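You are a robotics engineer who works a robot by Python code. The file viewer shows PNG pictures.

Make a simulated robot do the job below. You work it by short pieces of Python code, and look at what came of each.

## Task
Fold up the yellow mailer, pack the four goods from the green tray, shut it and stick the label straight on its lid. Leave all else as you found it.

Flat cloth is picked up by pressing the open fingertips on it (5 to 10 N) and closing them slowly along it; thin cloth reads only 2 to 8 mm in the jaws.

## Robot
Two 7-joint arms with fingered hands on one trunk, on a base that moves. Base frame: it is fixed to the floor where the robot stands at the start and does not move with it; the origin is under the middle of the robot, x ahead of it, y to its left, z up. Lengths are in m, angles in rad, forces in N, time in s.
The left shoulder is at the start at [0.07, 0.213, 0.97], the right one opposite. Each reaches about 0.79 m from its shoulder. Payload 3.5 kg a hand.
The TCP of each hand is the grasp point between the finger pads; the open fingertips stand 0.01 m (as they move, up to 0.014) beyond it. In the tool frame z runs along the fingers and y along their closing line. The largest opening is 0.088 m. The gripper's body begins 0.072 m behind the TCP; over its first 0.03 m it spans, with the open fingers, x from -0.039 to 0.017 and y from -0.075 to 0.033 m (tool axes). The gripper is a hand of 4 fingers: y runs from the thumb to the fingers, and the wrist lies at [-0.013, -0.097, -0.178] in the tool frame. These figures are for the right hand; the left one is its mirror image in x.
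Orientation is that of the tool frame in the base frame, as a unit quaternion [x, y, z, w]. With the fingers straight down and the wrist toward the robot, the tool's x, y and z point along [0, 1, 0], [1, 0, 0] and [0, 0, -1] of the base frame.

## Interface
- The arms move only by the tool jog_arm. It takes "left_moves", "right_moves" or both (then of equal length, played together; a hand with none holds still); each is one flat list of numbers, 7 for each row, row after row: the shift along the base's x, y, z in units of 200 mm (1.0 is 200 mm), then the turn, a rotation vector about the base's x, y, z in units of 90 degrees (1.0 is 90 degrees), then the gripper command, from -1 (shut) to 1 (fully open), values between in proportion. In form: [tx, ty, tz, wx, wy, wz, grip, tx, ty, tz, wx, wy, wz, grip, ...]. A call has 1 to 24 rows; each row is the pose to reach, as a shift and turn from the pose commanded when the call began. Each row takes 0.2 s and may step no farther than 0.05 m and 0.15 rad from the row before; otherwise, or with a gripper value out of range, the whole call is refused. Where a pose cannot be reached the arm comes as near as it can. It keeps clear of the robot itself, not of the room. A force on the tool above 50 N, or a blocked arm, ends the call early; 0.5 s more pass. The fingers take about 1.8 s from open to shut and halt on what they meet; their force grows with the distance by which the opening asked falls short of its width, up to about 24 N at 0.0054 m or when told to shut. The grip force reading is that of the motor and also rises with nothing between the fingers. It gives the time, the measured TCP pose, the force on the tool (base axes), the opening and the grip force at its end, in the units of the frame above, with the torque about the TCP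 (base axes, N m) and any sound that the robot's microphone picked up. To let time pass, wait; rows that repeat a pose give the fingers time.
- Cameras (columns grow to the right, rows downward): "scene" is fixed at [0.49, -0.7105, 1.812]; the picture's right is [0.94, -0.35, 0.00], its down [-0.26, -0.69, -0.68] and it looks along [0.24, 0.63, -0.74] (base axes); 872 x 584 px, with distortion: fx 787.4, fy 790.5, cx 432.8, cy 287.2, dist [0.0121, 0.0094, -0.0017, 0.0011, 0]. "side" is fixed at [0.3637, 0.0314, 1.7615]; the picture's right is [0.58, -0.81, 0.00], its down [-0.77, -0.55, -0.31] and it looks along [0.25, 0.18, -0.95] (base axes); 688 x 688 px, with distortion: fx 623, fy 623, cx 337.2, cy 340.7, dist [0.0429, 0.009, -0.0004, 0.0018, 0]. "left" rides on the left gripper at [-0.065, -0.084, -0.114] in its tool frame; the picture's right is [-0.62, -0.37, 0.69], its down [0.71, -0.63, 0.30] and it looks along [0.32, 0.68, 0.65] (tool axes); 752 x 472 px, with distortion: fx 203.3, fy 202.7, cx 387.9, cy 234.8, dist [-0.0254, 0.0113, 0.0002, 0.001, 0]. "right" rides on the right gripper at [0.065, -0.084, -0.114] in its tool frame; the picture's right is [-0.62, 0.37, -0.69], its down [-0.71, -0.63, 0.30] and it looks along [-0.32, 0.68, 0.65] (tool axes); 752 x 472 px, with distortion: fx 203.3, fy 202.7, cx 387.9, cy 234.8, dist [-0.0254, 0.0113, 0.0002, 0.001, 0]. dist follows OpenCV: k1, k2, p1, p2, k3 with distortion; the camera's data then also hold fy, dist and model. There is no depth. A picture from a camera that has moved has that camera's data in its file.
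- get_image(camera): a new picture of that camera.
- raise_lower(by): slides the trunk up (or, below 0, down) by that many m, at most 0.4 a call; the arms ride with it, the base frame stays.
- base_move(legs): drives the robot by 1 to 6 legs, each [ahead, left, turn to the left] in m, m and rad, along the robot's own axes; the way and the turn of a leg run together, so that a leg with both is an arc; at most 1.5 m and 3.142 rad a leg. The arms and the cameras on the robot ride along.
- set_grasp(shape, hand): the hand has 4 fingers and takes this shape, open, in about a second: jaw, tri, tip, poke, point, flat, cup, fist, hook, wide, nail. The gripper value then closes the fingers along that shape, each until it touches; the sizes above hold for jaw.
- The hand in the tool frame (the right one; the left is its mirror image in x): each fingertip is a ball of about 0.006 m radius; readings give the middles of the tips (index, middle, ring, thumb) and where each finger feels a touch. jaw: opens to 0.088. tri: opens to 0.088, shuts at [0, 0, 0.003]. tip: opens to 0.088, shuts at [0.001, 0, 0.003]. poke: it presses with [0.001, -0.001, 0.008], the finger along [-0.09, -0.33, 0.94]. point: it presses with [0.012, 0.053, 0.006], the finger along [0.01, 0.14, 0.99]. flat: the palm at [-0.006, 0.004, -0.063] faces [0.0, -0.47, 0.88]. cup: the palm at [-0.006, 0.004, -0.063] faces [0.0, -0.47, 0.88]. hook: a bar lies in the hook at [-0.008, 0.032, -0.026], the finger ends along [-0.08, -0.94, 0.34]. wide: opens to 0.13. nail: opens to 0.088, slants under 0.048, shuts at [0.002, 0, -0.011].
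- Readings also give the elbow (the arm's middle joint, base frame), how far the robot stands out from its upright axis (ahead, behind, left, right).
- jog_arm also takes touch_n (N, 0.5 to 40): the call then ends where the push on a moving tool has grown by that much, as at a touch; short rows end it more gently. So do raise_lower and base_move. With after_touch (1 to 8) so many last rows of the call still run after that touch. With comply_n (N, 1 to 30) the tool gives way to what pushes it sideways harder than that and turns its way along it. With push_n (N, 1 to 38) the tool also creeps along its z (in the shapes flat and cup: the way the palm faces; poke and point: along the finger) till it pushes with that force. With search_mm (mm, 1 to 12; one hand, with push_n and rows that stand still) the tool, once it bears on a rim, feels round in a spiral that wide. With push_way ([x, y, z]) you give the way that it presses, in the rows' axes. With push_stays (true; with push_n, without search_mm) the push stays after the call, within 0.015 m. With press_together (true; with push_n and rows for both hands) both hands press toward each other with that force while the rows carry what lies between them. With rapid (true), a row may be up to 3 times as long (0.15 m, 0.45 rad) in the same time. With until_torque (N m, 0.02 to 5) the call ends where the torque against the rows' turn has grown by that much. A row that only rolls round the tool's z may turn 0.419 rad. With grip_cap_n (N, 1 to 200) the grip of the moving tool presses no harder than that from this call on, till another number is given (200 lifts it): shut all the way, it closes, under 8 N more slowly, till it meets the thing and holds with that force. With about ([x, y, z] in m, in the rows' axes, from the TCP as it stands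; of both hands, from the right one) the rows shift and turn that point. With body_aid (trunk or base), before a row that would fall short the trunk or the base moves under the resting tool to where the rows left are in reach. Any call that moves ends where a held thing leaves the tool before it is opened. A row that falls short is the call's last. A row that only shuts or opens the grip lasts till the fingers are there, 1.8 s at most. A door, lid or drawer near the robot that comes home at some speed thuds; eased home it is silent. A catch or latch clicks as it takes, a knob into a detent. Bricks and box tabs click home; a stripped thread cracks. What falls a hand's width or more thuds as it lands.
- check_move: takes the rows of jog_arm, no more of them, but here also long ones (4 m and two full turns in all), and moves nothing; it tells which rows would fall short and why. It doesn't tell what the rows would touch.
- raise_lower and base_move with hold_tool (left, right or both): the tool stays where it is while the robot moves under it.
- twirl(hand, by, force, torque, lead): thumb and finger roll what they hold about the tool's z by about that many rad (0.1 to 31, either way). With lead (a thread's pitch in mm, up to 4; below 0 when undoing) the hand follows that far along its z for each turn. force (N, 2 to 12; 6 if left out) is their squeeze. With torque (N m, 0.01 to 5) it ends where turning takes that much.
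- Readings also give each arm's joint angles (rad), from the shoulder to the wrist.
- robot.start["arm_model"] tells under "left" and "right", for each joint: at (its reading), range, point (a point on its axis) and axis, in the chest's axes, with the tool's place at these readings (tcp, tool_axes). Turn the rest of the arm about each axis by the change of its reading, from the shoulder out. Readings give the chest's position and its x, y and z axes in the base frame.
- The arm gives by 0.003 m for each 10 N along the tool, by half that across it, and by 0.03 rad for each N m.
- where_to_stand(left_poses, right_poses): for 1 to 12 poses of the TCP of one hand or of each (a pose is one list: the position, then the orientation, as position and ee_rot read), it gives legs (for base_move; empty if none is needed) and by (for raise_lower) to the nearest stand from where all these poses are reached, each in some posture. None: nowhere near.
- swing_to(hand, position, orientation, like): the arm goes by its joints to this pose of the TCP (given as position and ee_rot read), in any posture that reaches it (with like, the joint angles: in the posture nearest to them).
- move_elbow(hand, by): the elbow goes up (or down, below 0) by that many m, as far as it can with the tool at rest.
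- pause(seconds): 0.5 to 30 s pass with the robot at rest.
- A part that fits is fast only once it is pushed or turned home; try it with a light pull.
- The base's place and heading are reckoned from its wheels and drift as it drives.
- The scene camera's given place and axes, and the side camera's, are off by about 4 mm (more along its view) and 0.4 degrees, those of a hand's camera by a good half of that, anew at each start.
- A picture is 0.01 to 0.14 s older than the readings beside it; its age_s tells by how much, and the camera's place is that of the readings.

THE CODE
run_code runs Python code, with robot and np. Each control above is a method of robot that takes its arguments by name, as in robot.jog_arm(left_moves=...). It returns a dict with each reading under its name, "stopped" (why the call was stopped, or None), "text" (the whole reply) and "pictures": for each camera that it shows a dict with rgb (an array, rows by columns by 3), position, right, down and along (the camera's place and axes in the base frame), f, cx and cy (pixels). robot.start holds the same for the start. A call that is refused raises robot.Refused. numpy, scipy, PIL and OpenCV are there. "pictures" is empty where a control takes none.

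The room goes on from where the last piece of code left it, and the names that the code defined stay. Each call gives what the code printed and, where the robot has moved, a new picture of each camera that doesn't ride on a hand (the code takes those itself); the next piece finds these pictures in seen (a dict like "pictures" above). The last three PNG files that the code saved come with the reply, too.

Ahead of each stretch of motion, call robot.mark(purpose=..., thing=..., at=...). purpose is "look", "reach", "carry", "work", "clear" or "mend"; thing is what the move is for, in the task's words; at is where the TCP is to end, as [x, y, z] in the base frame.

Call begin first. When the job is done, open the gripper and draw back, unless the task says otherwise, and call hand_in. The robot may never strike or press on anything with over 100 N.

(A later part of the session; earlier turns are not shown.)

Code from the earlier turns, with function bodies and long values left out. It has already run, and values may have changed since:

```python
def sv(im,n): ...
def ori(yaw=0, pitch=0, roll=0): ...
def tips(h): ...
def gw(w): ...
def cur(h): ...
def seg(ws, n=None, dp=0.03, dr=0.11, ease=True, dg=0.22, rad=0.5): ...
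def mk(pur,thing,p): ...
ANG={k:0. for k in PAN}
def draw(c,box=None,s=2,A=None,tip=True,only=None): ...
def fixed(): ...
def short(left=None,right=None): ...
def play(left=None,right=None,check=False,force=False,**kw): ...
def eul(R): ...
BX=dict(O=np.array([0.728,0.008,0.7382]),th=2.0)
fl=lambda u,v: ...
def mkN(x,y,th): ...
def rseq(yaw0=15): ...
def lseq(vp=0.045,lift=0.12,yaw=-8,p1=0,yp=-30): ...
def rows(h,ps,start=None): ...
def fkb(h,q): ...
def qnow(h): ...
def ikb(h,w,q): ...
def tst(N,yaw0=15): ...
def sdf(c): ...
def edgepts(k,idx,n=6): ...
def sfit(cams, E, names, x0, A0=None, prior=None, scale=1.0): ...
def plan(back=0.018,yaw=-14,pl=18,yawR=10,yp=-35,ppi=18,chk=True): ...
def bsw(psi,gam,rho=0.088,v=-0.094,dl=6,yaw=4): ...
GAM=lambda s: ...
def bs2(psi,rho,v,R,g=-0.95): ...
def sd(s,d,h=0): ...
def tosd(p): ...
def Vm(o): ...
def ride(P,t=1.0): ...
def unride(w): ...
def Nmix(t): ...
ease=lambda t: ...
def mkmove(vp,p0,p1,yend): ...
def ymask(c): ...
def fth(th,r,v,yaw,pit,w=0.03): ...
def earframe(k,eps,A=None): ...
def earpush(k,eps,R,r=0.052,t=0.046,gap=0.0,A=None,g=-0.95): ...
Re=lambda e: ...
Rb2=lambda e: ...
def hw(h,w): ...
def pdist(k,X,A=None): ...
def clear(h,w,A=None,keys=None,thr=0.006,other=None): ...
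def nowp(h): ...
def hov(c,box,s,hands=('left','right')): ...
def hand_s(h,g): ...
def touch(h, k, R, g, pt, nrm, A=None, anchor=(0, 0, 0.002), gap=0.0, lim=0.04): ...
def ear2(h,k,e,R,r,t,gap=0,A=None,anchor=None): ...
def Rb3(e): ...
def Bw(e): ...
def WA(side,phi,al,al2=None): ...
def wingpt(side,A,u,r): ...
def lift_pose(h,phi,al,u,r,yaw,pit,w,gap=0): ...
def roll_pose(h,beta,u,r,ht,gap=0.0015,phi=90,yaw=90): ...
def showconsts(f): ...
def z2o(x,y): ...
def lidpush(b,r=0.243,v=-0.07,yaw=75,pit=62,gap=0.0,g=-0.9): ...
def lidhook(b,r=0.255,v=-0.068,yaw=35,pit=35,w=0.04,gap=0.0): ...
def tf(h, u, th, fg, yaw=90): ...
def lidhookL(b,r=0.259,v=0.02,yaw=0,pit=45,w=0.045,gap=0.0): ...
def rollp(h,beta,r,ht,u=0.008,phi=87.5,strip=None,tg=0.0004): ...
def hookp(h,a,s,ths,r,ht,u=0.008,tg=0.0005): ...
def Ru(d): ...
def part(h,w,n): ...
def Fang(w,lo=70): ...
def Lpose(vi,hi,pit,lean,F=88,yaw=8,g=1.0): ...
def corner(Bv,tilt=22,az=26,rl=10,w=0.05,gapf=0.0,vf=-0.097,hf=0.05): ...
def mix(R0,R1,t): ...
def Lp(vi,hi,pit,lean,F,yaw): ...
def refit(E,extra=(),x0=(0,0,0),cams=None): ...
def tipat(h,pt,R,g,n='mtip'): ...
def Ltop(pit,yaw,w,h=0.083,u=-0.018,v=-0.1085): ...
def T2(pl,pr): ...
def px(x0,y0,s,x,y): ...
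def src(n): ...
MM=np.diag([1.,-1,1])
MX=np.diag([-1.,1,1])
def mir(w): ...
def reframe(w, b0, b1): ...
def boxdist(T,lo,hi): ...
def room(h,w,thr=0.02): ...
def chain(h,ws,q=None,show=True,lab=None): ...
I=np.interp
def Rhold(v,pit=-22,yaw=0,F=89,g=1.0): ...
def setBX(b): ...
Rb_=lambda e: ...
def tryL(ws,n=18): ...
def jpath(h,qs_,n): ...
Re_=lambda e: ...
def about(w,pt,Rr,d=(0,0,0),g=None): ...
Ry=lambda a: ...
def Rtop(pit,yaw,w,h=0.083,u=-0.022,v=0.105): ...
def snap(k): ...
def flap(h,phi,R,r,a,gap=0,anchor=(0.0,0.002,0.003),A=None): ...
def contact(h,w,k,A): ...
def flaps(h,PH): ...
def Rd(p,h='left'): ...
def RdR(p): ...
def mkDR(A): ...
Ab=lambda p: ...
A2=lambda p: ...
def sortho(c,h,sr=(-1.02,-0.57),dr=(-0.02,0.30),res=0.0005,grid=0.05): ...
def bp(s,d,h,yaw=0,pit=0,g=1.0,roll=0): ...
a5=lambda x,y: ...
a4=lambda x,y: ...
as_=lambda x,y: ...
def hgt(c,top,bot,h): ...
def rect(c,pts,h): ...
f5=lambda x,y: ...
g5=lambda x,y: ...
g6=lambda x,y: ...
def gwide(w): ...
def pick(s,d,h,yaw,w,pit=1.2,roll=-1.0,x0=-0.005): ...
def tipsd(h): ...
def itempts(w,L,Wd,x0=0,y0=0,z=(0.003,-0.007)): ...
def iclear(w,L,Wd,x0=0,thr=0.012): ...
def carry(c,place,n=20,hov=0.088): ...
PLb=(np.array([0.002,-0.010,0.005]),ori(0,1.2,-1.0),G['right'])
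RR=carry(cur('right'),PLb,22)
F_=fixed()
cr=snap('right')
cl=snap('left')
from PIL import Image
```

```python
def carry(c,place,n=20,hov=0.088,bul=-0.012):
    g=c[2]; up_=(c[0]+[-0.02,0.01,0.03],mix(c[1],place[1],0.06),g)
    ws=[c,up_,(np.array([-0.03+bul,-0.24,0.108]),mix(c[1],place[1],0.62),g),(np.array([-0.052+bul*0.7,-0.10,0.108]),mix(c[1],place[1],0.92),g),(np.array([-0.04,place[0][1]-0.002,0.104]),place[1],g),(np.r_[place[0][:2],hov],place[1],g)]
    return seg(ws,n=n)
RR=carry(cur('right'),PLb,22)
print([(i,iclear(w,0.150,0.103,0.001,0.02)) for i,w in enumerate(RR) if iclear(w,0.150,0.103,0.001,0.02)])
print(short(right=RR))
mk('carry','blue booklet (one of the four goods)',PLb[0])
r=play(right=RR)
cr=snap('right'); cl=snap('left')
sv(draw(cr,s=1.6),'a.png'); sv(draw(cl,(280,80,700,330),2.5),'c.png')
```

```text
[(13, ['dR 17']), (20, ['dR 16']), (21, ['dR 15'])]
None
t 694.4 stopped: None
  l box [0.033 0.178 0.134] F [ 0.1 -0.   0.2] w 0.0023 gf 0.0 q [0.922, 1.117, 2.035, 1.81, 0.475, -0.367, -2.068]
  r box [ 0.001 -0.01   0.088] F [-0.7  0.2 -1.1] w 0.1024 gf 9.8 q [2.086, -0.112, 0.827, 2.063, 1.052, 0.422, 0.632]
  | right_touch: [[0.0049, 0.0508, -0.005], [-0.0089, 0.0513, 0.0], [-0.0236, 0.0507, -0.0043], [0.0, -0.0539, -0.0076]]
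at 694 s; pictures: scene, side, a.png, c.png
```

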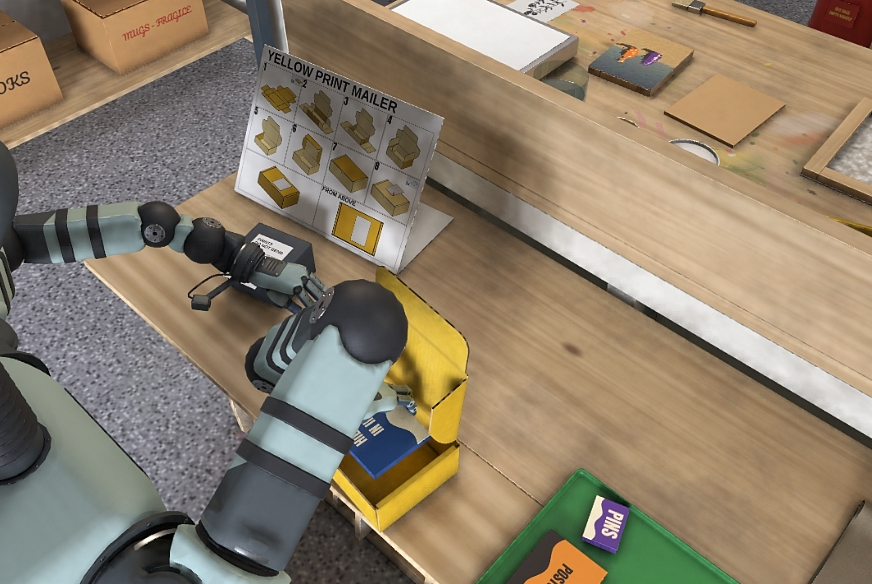

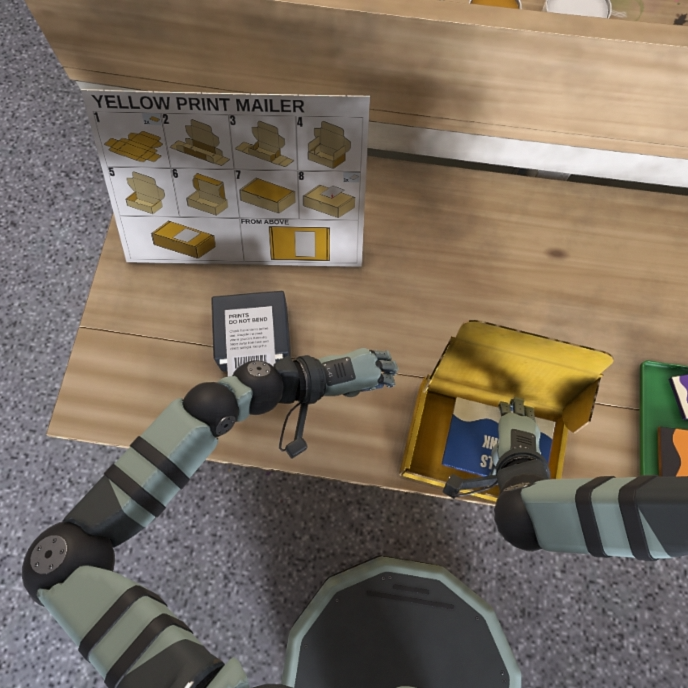

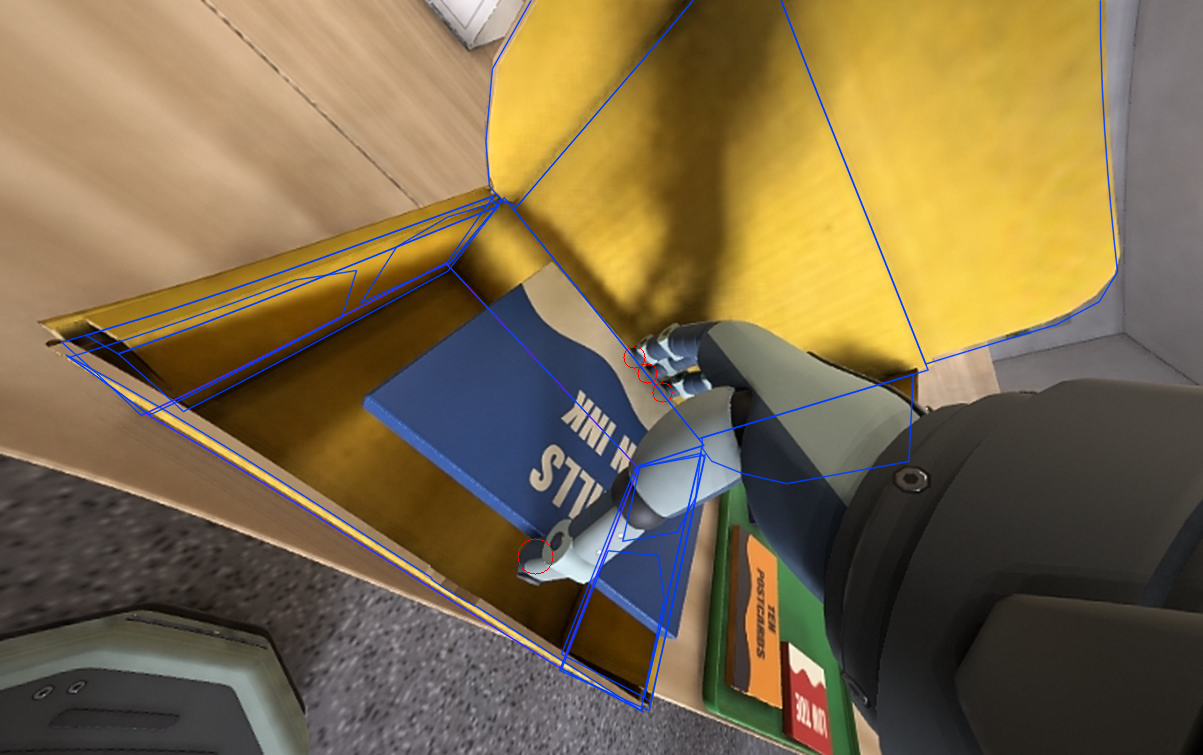

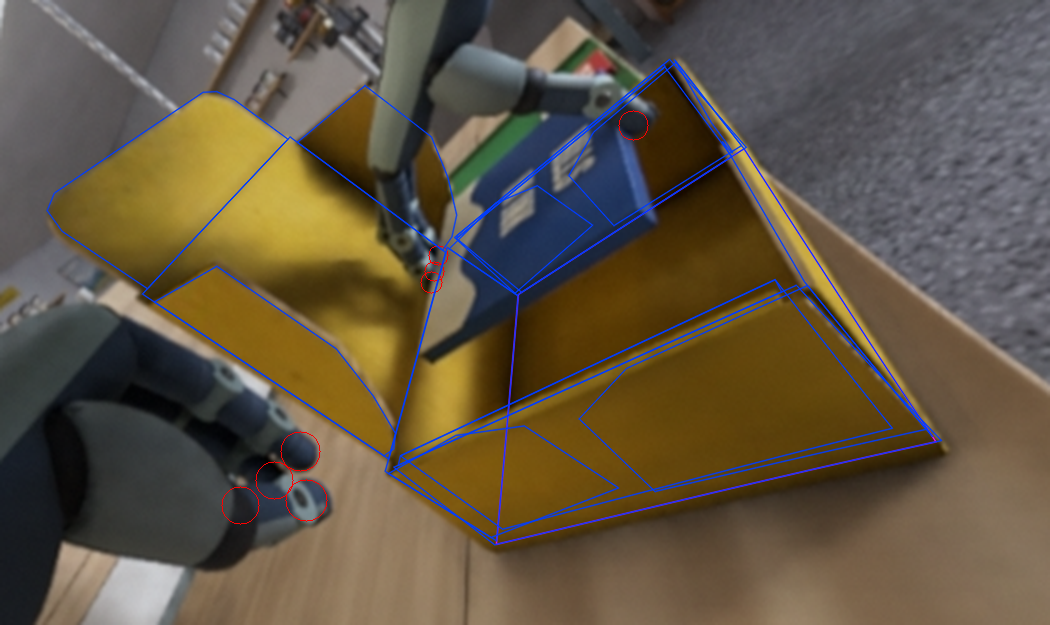

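```python
import linecache
ks=[k for k in linecache.cache if 'code' in k and len(k)<14]
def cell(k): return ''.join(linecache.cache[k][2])
hit=[k for k in ks if 'bk_' in cell(k) or 'RdR(' in cell(k)]
print(hit)
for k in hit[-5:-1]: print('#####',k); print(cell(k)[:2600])
```

```text
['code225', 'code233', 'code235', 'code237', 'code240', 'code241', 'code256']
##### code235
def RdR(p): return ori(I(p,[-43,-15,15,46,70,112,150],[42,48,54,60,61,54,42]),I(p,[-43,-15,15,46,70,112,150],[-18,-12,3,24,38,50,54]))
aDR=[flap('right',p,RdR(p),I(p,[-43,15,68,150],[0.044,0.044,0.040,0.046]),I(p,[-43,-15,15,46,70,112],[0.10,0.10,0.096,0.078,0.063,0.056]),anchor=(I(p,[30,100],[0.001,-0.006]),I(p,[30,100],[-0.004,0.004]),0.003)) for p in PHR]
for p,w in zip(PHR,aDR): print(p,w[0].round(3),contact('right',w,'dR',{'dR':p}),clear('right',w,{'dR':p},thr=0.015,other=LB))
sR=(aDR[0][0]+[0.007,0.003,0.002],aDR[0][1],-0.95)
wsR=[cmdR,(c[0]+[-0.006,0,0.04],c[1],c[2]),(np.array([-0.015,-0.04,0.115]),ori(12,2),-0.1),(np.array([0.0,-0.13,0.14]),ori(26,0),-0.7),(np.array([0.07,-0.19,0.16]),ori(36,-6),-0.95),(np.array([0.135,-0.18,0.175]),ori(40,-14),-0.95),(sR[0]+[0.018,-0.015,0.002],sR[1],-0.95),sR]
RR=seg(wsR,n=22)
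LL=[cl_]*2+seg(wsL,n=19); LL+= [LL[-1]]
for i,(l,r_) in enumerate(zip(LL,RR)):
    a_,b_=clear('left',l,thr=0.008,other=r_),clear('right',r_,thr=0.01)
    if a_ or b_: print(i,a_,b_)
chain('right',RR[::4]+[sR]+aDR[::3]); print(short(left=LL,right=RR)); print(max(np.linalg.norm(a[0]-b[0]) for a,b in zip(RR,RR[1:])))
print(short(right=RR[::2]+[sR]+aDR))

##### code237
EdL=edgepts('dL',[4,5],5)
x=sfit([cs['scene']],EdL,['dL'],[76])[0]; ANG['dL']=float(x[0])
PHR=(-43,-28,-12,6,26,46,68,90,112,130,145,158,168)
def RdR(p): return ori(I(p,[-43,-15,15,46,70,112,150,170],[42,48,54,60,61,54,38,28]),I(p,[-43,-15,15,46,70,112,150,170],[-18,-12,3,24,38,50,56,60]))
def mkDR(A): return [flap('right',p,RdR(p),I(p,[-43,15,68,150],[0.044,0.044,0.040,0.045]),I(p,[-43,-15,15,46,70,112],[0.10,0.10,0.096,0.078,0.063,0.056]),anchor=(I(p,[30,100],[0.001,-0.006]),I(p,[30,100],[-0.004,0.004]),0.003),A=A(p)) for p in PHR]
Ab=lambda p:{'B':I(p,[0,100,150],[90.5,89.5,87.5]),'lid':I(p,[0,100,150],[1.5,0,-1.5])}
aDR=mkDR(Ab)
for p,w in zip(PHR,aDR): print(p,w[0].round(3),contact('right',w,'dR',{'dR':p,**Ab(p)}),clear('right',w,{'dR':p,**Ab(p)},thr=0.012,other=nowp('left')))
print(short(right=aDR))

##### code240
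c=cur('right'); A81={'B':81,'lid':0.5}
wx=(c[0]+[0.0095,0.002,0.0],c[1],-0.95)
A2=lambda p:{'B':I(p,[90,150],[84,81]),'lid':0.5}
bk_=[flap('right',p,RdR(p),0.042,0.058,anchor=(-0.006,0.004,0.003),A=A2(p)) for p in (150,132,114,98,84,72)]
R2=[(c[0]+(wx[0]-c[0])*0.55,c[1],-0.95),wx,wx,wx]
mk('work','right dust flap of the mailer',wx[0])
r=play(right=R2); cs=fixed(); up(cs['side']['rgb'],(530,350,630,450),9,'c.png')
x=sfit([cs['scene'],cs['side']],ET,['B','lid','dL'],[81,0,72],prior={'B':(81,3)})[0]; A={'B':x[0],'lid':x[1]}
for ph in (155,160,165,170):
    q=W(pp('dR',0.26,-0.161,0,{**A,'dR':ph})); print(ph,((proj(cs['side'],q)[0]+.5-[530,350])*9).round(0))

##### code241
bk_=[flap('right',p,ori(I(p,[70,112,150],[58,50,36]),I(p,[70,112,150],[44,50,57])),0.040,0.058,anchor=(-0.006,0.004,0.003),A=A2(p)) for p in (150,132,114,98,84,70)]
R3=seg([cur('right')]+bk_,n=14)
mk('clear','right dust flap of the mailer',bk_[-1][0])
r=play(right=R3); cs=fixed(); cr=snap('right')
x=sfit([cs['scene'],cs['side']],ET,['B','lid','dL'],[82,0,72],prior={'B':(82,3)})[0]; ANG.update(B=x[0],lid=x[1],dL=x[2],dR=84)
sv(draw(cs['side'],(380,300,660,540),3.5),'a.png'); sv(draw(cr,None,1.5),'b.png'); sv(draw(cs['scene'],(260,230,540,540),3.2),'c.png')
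at 694 s; pictures: none, as the robot has not moved
```

```python
def RdL(p): return MM@RdR(p)@MX
Rdown=(np.array([0.002,-0.010,0.003]),PLb[1],gw(0.112))
AL=lambda p:{'B':I(p,[70,120,150],[82,81.5,81]),'lid':I(p,[70,150],[2.6,0.5])}
PHL=(70,84,98,112,128,142,154,163,169)
aDL=[flap('left',p,RdL(p),I(p,[68,150],[0.040,0.045]),I(p,[70,112],[0.060,0.056]),anchor=(-0.006,0.004,0.003),A=AL(p)) for p in PHL]
print(cur('left')[0],eul(cur('left')[1]))
for p,w in zip(PHL,aDL): print(p,w[0].round(3),np.round(eul(w[1])),contact('left',w,'dL',{'dL':p,**AL(p)}),clear('left',w,{'dL':p,**AL(p)},thr=0.012,other=Rdown))
print(short(left=aDL)); chain('left',aDL)
print(clear('right',Rdown,thr=0.015))
```

```text
[0.033 0.178 0.134] [-60.   32.1  -0.3]
70 [0.05  0.135 0.131] [-61.  38.   0.] ('idip', np.float64(0.073), np.float64(0.046)) ['dL:idip 0']
84 [0.043 0.124 0.131] [-59.  42.   0.] ('idip', np.float64(0.071), np.float64(0.05)) ['dL:idip -0']
98 [0.039 0.111 0.13 ] [-56.  46.  -0.] ('itip', np.float64(0.059), np.float64(0.051)) ['dL:itip 0']
112 [0.039 0.097 0.128] [-54.  50.   0.] ('itip', np.float64(0.057), np.float64(0.053)) ['dL:itip 0']
128 [0.044 0.082 0.128] [-47.  52.  -0.] ('itip', np.float64(0.058), np.float64(0.055)) ['dL:itip 0']
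142 [0.051 0.071 0.127] [-41.  55.   0.] ('mtip', np.float64(0.059), np.float64(0.042)) ['dL:mtip 0']
154 [0.058 0.063 0.126] [-36.  57.   0.] ('mtip', np.float64(0.059), np.float64(0.043)) ['dL:mtip 0', 'hand:cam-cam 1']
163 [0.063 0.059 0.125] [-32.  59.   0.] ('rtip', np.float64(0.061), np.float64(0.029)) ['lid:rtip 8', 'dL:rtip 0', 'hand:cam-cam -13']
169 [0.067 0.057 0.125] [-28.  60.  -0.] ('rtip', np.float64(0.061), np.float64(0.029)) ['lid:rtip 5', 'dL:rtip -0', 'hand:cam-cam -17']
None
   0 [0.05  0.135 0.131] [-61.  38.   0.] [ 1.3   1.02  1.4   1.76  0.01 -0.38 -1.92] [0. 0.]
   1 [0.043 0.124 0.131] [-58.7  42.    0. ] [ 1.39  1.01  1.17  1.81 -0.24 -0.32 -1.87] [0. 0.]
   2 [0.039 0.111 0.13 ] [-56.3  46.   -0. ] [ 1.42  0.97  1.02  1.83 -0.44 -0.25 -1.86] [0. 0.]
   3 [0.039 0.097 0.128] [-54.  50.   0.] [ 1.41  0.91  0.93  1.83 -0.62 -0.18 -1.87] [0. 0.]
   4 [0.044 0.082 0.128] [-47.3  52.5  -0. ] [ 1.37  0.85  0.9   1.88 -0.76 -0.   -1.93] [0. 0.]
   5 [0.051 0.071 0.127] [-41.4  54.7   0. ] [ 1.29  0.79  0.93  1.89 -0.86  0.13 -2.  ] [0. 0.]
   6 [0.058 0.063 0.126] [-36.   56.8   0. ] [ 1.19  0.75  1.01  1.88 -0.93  0.21 -2.1 ] [0. 0.]
   7 [0.063 0.059 0.125] [-31.5  58.6   0. ] [ 1.09  0.71  1.1   1.87 -0.98  0.26 -2.19] [0. 0.]
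   8 [0.067 0.057 0.125] [-28.5  59.8  -0. ] [ 1.01  0.68  1.17  1.85 -1.01  0.28 -2.26] [0. 0.]
['base:itip -7', 'F:tip 13', 'B:mdip 13', 'bench:ttip -7']
at 694 s; pictures: scene, side
```

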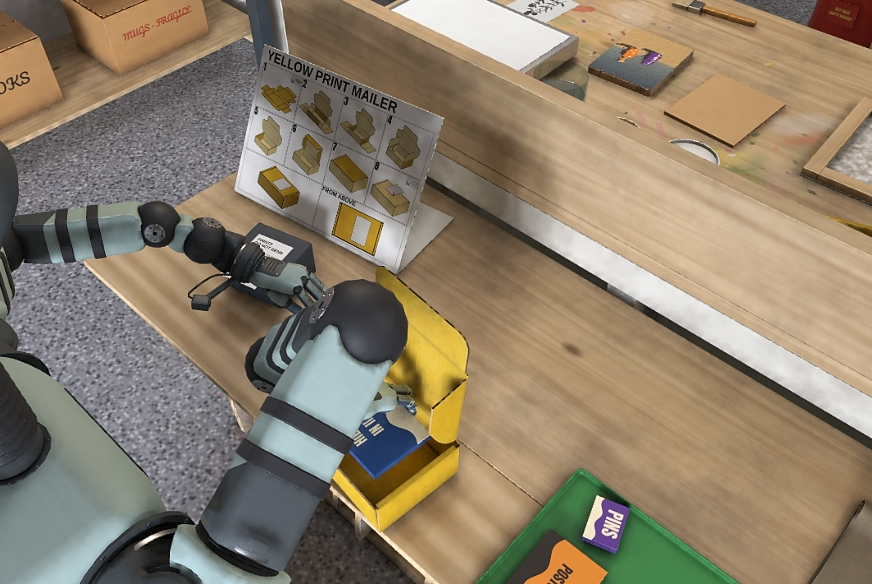

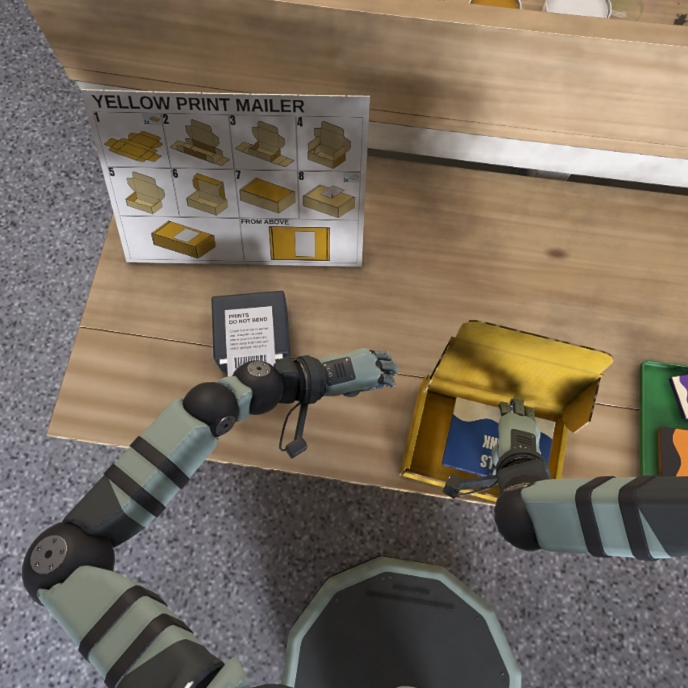

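```python
for p in (150,168):
  for yaw in(-56,-48,-40):
    for pit in(38,46,54):
        w=flap('left',p,ori(yaw,pit),0.045,0.056,anchor=(-0.006,0.004,0.003),A=AL(p))
        print(p,yaw,pit,w[0].round(3),contact('left',w,'dL',{'dL':p,**AL(p)}),clear('left',w,{'dL':p,**AL(p)},thr=0.02,other=Rdown))
```

```text
150 -56 38 [0.049 0.072 0.129] ('rdip', np.float64(0.074), np.float64(0.033)) ['lid:rdip 15', 'dL:rdip -0']
150 -56 46 [0.05  0.071 0.128] ('rdip', np.float64(0.074), np.float64(0.032)) ['lid:rtip 15', 'dL:rdip -0']
150 -56 54 [0.052 0.07  0.128] ('rtip', np.float64(0.062), np.float64(0.03)) ['lid:rtip 14', 'dL:rtip -0']
150 -48 38 [0.05  0.07  0.129] ('rdip', np.float64(0.074), np.float64(0.031)) ['lid:rdip 15', 'dL:rdip -0']
150 -48 46 [0.052 0.069 0.128] ('rdip', np.float64(0.074), np.float64(0.031)) ['lid:rdip 14', 'dL:rdip 0']
150 -48 54 [0.053 0.068 0.127] ('rtip', np.float64(0.062), np.float64(0.029)) ['lid:rtip 14', 'dL:rtip -0']
150 -40 38 [0.052 0.068 0.129] ('mdip', np.float64(0.073), np.float64(0.045)) ['lid:rdip 15', 'dL:mdip 0']
150 -40 46 [0.054 0.067 0.128] ('mdip', np.float64(0.074), np.float64(0.044)) ['lid:rdip 14', 'dL:mdip -0', 'hand:cam-cam 20']
150 -40 54 [0.055 0.066 0.127] ('mtip', np.float64(0.059), np.float64(0.043)) ['lid:rtip 14', 'dL:mtip 0', 'hand:cam-cam 14']
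168 -56 38 [0.056 0.063 0.128] ('rdip', np.float64(0.074), np.float64(0.036)) ['lid:rdip 7', 'dL:rdip -0']
168 -56 46 [0.058 0.063 0.127] ('rdip', np.float64(0.074), np.float64(0.034)) ['lid:rtip 7', 'dL:rdip 0']
168 -56 54 [0.059 0.062 0.126] ('rtip', np.float64(0.062), np.float64(0.033)) ['lid:rtip 7', 'dL:rtip -0']
168 -48 38 [0.058 0.062 0.128] ('rdip', np.float64(0.074), np.float64(0.034)) ['lid:rdip 7', 'dL:rdip -0']
168 -48 46 [0.06  0.061 0.127] ('rdip', np.float64(0.074), np.float64(0.033)) ['lid:rdip 7', 'dL:rdip -0']
168 -48 54 [0.061 0.061 0.126] ('rtip', np.float64(0.062), np.float64(0.031)) ['lid:rtip 6', 'dL:rtip -0', 'hand:cam-cam 28']
168 -40 38 [0.06  0.06  0.128] ('rdip', np.float64(0.074), np.float64(0.032)) ['lid:rdip 7', 'dL:rdip -0', 'hand:cam-cam 24']
168 -40 46 [0.062 0.06  0.127] ('rdip', np.float64(0.074), np.float64(0.031)) ['lid:rdip 6', 'dL:rdip -0', 'hand:cam-cam 11']
168 -40 54 [0.063 0.059 0.126] ('rtip', np.float64(0.062), np.float64(0.03)) ['lid:rtip 6', 'dL:rtip -0', 'hand:cam-cam 5']
at 694 s; pictures: none, as the robot has not moved
```

```python
def RdL(p): return ori(I(p,[70,112,150,170],[-60,-56,-49,-46]),I(p,[70,112,150],[36,44,46]))
def mkDL(ph,A=AL,gap=0): return [flap('left',p,RdL(p),I(p,[68,112,150],[0.038,0.042,0.052]),I(p,[70,112],[0.060,0.056]),gap=gap,anchor=(-0.006,0.004,0.003),A=A(p)) for p in ph]
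aDL=mkDL(PHL)
for p,w in zip(PHL,aDL): print(p,w[0].round(3),contact('left',w,'dL',{'dL':p,**AL(p)}),clear('left',w,{'dL':p,**AL(p)},thr=0.012,other=Rdown))
c=cur('right'); g=c[2]
sL=mkDL([66],gap=0.004)[0]
R1=seg([c,(np.array([0.002,-0.010,0.016]),PLb[1],g)],n=7)
L1=seg([cur('left'),sL],n=7)
print(short(left=L1,right=R1))
mk('carry','blue booklet (one of the four goods)',PLb[0])
r=play(left=L1,right=R1)
if not r['stopped'] and abs(r['right_force'][2] if 'right_force' in r else 0)<4:
    r=play(right=[(np.array([0.002,-0.010,h]),PLb[1],g) for h in(0.011,0.007,0.004,0.001,-0.002)],touch_n=3)
cr=snap('right'); sv(draw(cr,s=1.6),'a.png')
```

```text
70 [0.052 0.134 0.131] ('idip', np.float64(0.073), np.float64(0.044)) ['dL:idip 0']
84 [0.045 0.124 0.131] ('idip', np.float64(0.071), np.float64(0.048)) ['dL:idip -0']
98 [0.04  0.112 0.13 ] ('idip', np.float64(0.07), np.float64(0.051)) ['dL:idip -0']
112 [0.04  0.098 0.129] ('mdip', np.float64(0.074), np.float64(0.04)) ['dL:mdip 0']
128 [0.041 0.083 0.129] ('mdip', np.float64(0.074), np.float64(0.045)) ['dL:mdip 0']
142 [0.045 0.07  0.129] ('mdip', np.float64(0.074), np.float64(0.05)) ['dL:mdip 0']
154 [0.05  0.061 0.128] ('rdip', np.float64(0.074), np.float64(0.038)) ['dL:rdip 0']
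163 [0.056 0.056 0.128] ('rdip', np.float64(0.074), np.float64(0.039)) ['lid:rdip 11', 'dL:rdip -0']
169 [0.059 0.054 0.127] ('rdip', np.float64(0.074), np.float64(0.04)) ['lid:rdip 7', 'dL:rdip -0', 'hand:cam-cam 21']
None
t 696.8 stopped: None
  l box [0.056 0.14  0.131] F [-0.5  0.2 -0.1] w 0.0023 gf 0.0 q [0.923, 0.998, 2.007, 1.754, 0.408, -0.328, -2.082]
  r box [ 0.003 -0.011  0.015] F [ 0.2 -0.2 -1.4] w 0.1024 gf 9.9 q [1.883, -0.176, 0.695, 1.92, 0.974, 0.546, 0.602]
  | right_touch: [[0.0051, 0.0514, -0.0051], [-0.0089, 0.0505, -0.0012], [-0.0232, 0.0505, -0.0045], [0.0, -0.054, -0.008]]
t 698.1 stopped: stopped in row 4 (right hand): the force on the tool changed by as much as was asked; the commanded pose now lies on the row's line, as far along as the tool got
  l box [0.056 0.14  0.131] F [ 0.1 -0.1  0.1] w 0.0023 gf 0.0 q [0.923, 0.997, 2.007, 1.754, 0.408, -0.328, -2.082]
  r box [ 0.001 -0.01   0.007] F [-0.2  0.3 -0.8] w 0.1025 gf 10.0 q [1.847, -0.183, 0.698, 1.899, 0.998, 0.562, 0.607]
  | right_touch: [[0.0059, 0.0508, -0.006], [-0.008, 0.0519, 0.0008], [-0.0234, 0.0517, -0.0038], [0.0001, -0.0552, -0.0074]]
at 698 s; pictures: scene, side, a.png
```

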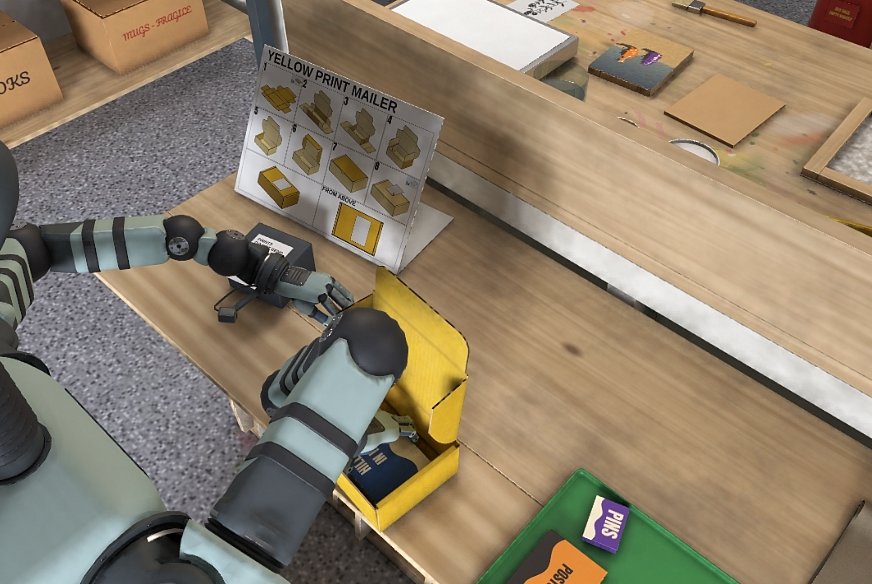

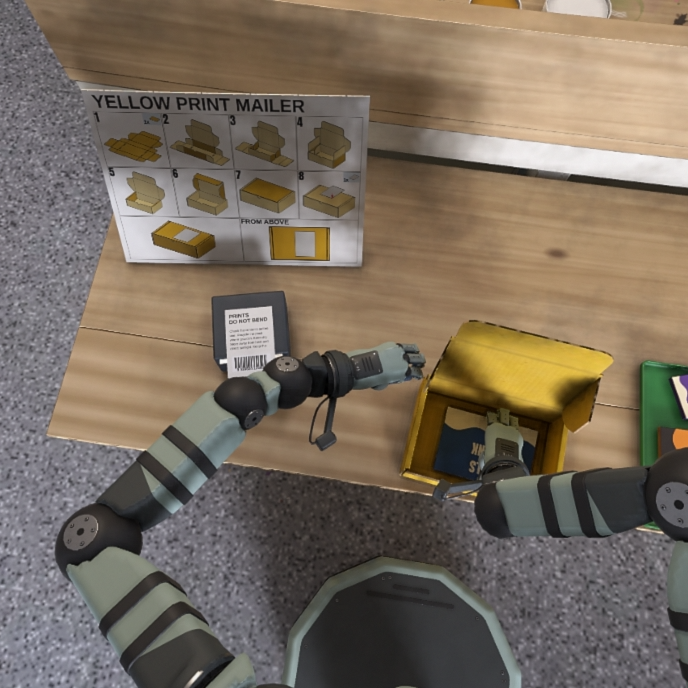

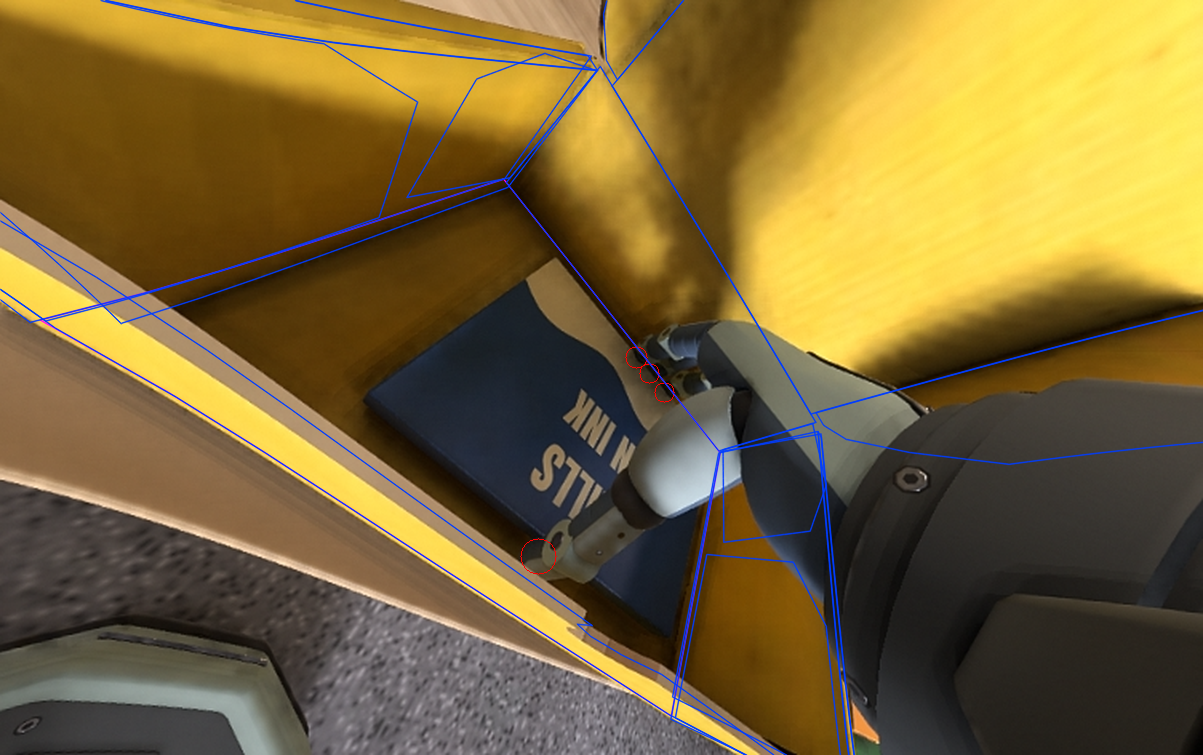

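```python
c=cur('right'); g2=gwide(0.112)
mk('work','mailer (hold it down for the left dust flap)',c[0])
r=play(right=[(c[0],c[1],g2)],show=True)
r=play(right=[(c[0],c[1],g2)]*6,push_n=21,push_way=[0,0,-1],push_stays=True)
print(tips('right').round(3))
```

```text
t 699.6 stopped: None
  l box [0.056 0.14  0.131] F [-1.7 -0.3  0. ] w 0.0023 gf 0.2 q [0.922, 0.998, 2.007, 1.754, 0.408, -0.328, -2.082]
  r box [ 0.001 -0.01   0.007] F [ 0.1  0.1 -0.8] w 0.1113 gf 0.0 q [1.848, -0.182, 0.698, 1.899, 0.997, 0.559, 0.604]
  | left_mean force: [0.2, -0.22, 0.13]
  | right_mean force: [0.01, 0.3, -0.29]
t 701.3 stopped: None
  l box [0.055 0.14  0.131] F [0.2 0.2 0. ] w 0.0023 gf 0.1 q [0.923, 0.993, 2.005, 1.747, 0.41, -0.332, -2.084]
  r box [ 0.001 -0.009  0.002] F [-2.9 -1.2 21.8] w 0.1138 gf 4.7 q [1.827, -0.188, 0.686, 1.876, 0.99, 0.567, 0.597]
  | left_mean force: [-0.05, 0.03, -0.13]
  | right_mean force: [-2.02, -1.86, 18.9]
  | right_still pressing with: 21
  | right_touch: [-, [-0.0059, 0.0655, 0.0004], -, [0.0005, -0.0633, -0.003]]
[[ 0.063 -0.005  0.009]
 [ 0.064 -0.019  0.009]
 [ 0.062 -0.033  0.011]
 [-0.062 -0.009  0.007]]
at 701 s; pictures: scene, side
```

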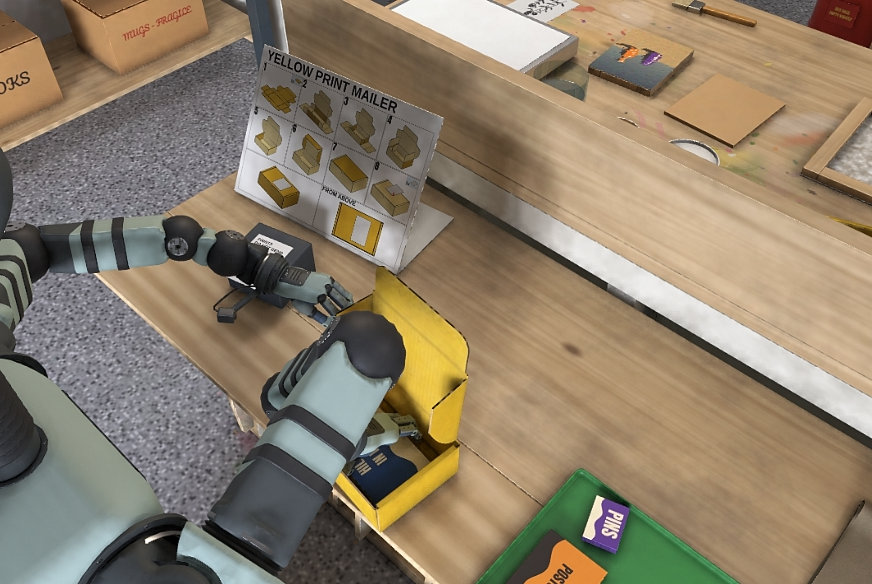

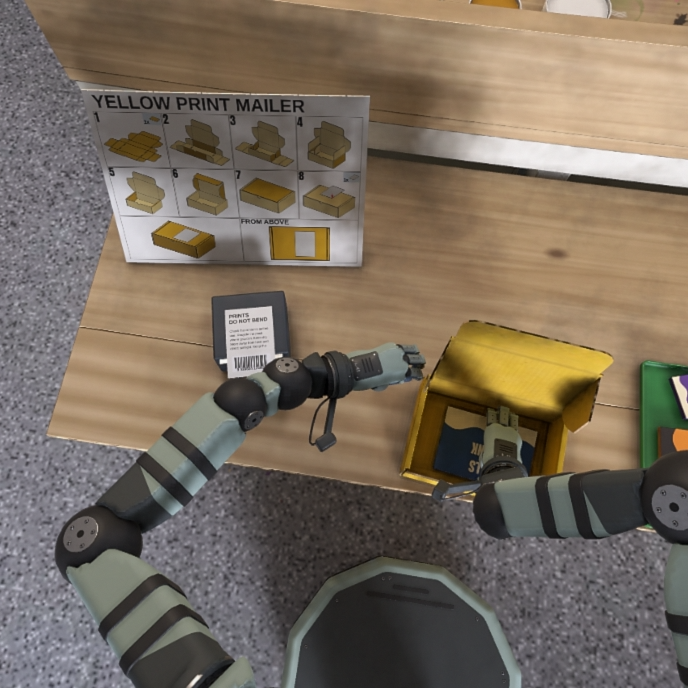

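```python
L2=seg([cur('left')]+aDL,n=14)
print(short(left=L2))
mk('work','left dust flap of the mailer',aDL[-1][0])
r=play(left=L2+[L2[-1]]*2)
cs=fixed(); cr=snap('right'); cl=snap('left')
sv(draw(cs['side'],(380,300,640,530),3.5,A={'dL':165,'B':81,'lid':0.5}),'a.png'); sv(draw(cr,s=1.6,A={'dL':165,'B':81,'lid':0.5}),'b.png'); sv(draw(cl,s=1.6,A={'dL':165,'B':81,'lid':0.5}),'c.png')
```

```text
None
t 704.9 stopped: None
  l box [0.059 0.054 0.127] F [-2.1  0.8 -0.5] w 0.0022 gf 0.1 q [0.693, 0.827, 2.011, 1.922, 0.033, 0.089, -2.173]
  r box [ 0.001 -0.009  0.002] F [-2.1  0.1 21.2] w 0.1139 gf 7.8 q [1.829, -0.183, 0.689, 1.873, 0.979, 0.555, 0.583]
  | left_mean force: [-1.98, 0.55, -0.12]
  | left_touch: [-, -, [0.0272, 0.0127, 0.003], -]
  | right_mean force: [-2.29, -1.7, 21.56]
  | right_still pressing with: 21
  | right_touch: [[0.0056, 0.0596, -0.0018], [-0.007, 0.0655, -0.0001], [-0.023, 0.0588, 0.0013], [-0.0024, -0.063, -0.0017]]
at 705 s; pictures: scene, side, a.png, b.png, c.png
```

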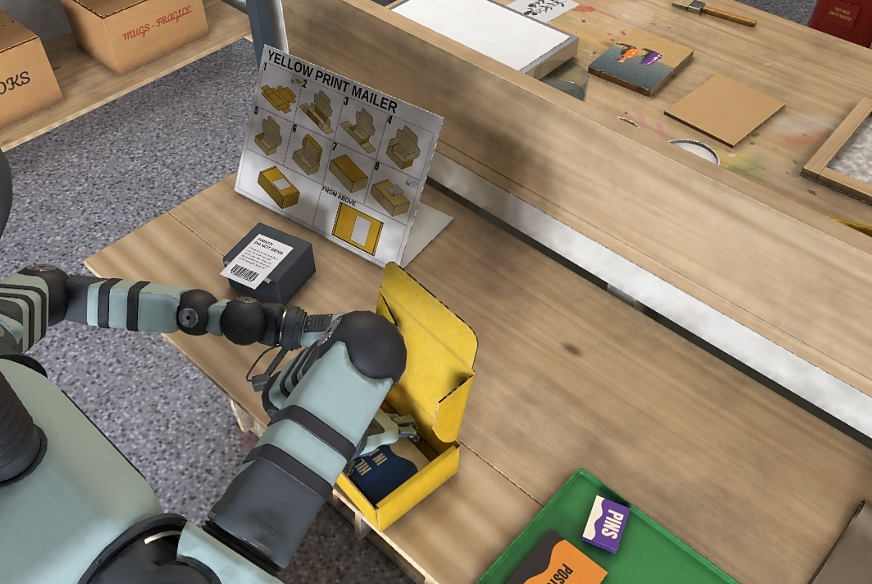

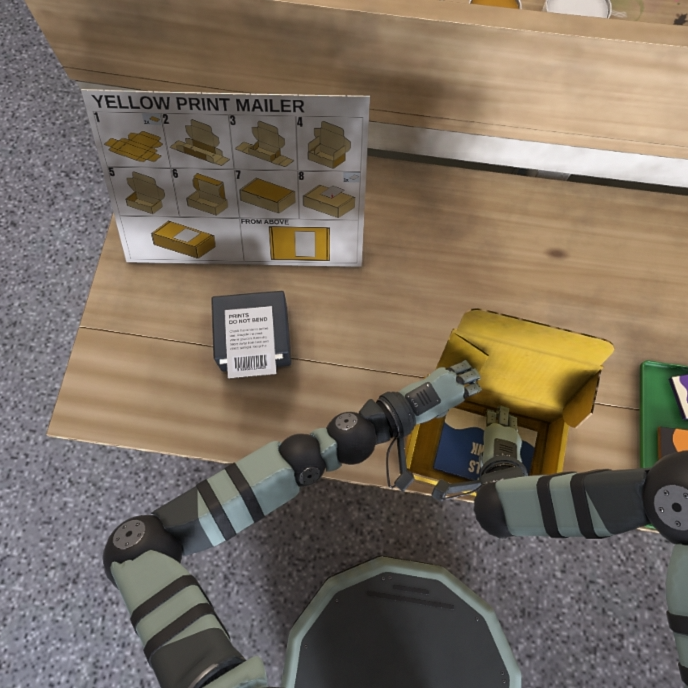

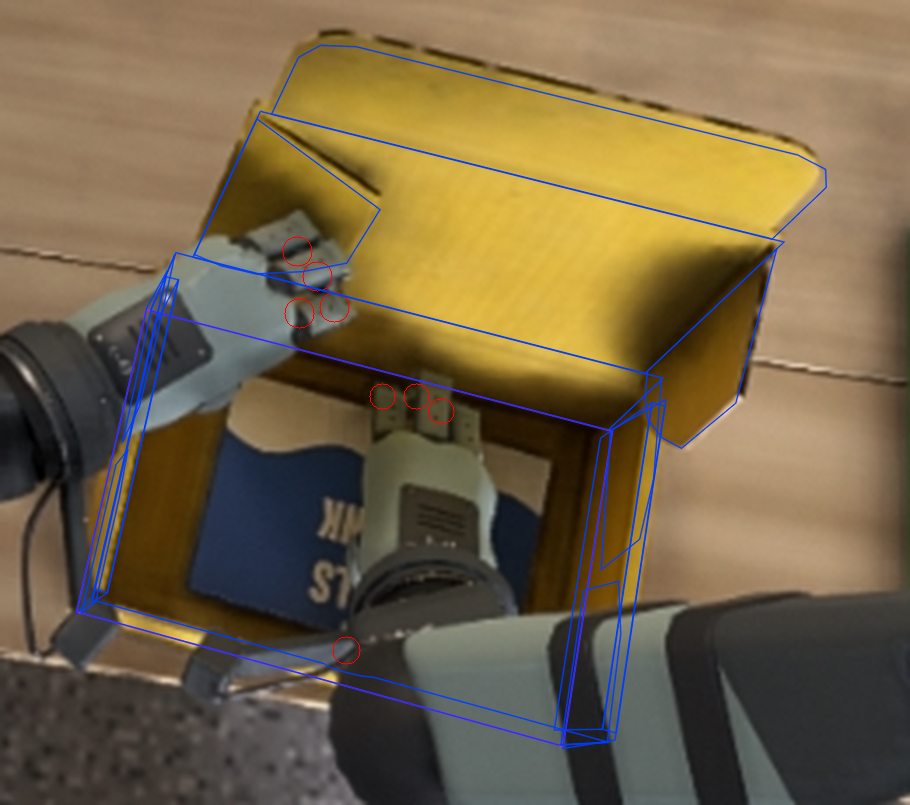

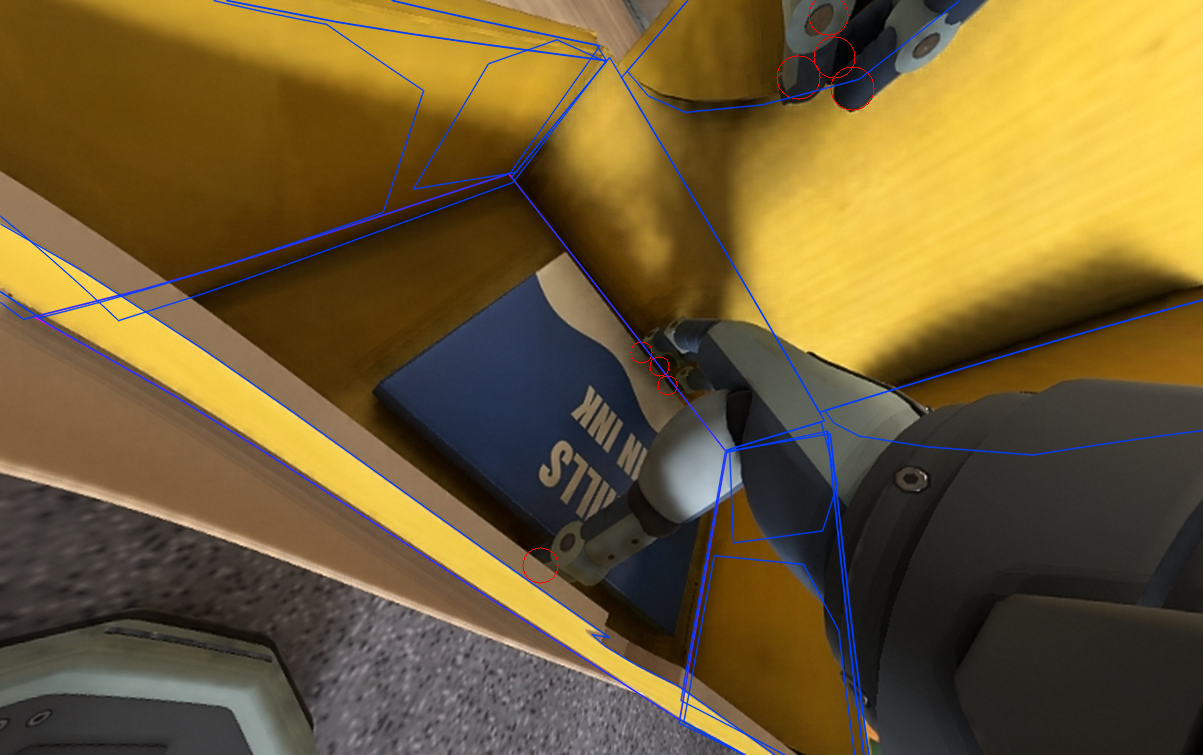

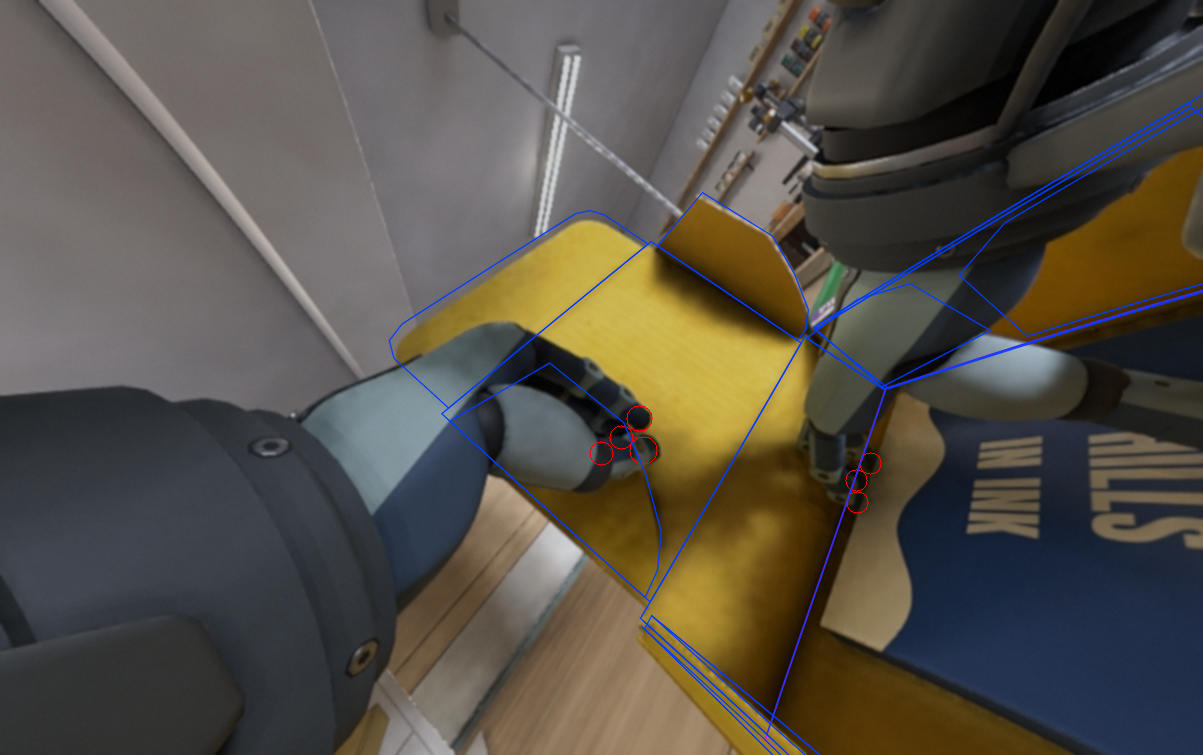

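```python
bk=mkDL((152,134,116,100,86,72),gap=0.0)
L3=seg([cur('left')]+bk,n=14)
mk('clear','left dust flap of the mailer',bk[-1][0])
r=play(left=L3)
cs=fixed(); cr=snap('right'); cl=snap('left')
ANG['dL']=92
sv(draw(cs['side'],(380,300,640,530),3.5),'a.png'); sv(draw(cs['scene'],(260,240,500,520),3.5),'b.png'); sv(draw(cl,s=1.6),'c.png')
```

```text
t 708.9 stopped: None
  l box [0.053 0.133 0.131] F [-0.2  0.2  0.1] w 0.0023 gf 0.1 q [0.909, 0.988, 2.005, 1.768, 0.389, -0.305, -2.084]
  r box [ 0.001 -0.009  0.002] F [-3.6 -1.7 21.4] w 0.1139 gf 7.0 q [1.829, -0.183, 0.688, 1.873, 0.979, 0.557, 0.585]
  | right_still pressing with: 21
  | right_touch: [[0.006, 0.0589, -0.0007], [-0.0074, 0.0658, -0.0001], [-0.0223, 0.0584, 0.001], [-0.002, -0.0634, -0.0019]]
at 709 s; pictures: scene, side, a.png, b.png, c.png
```

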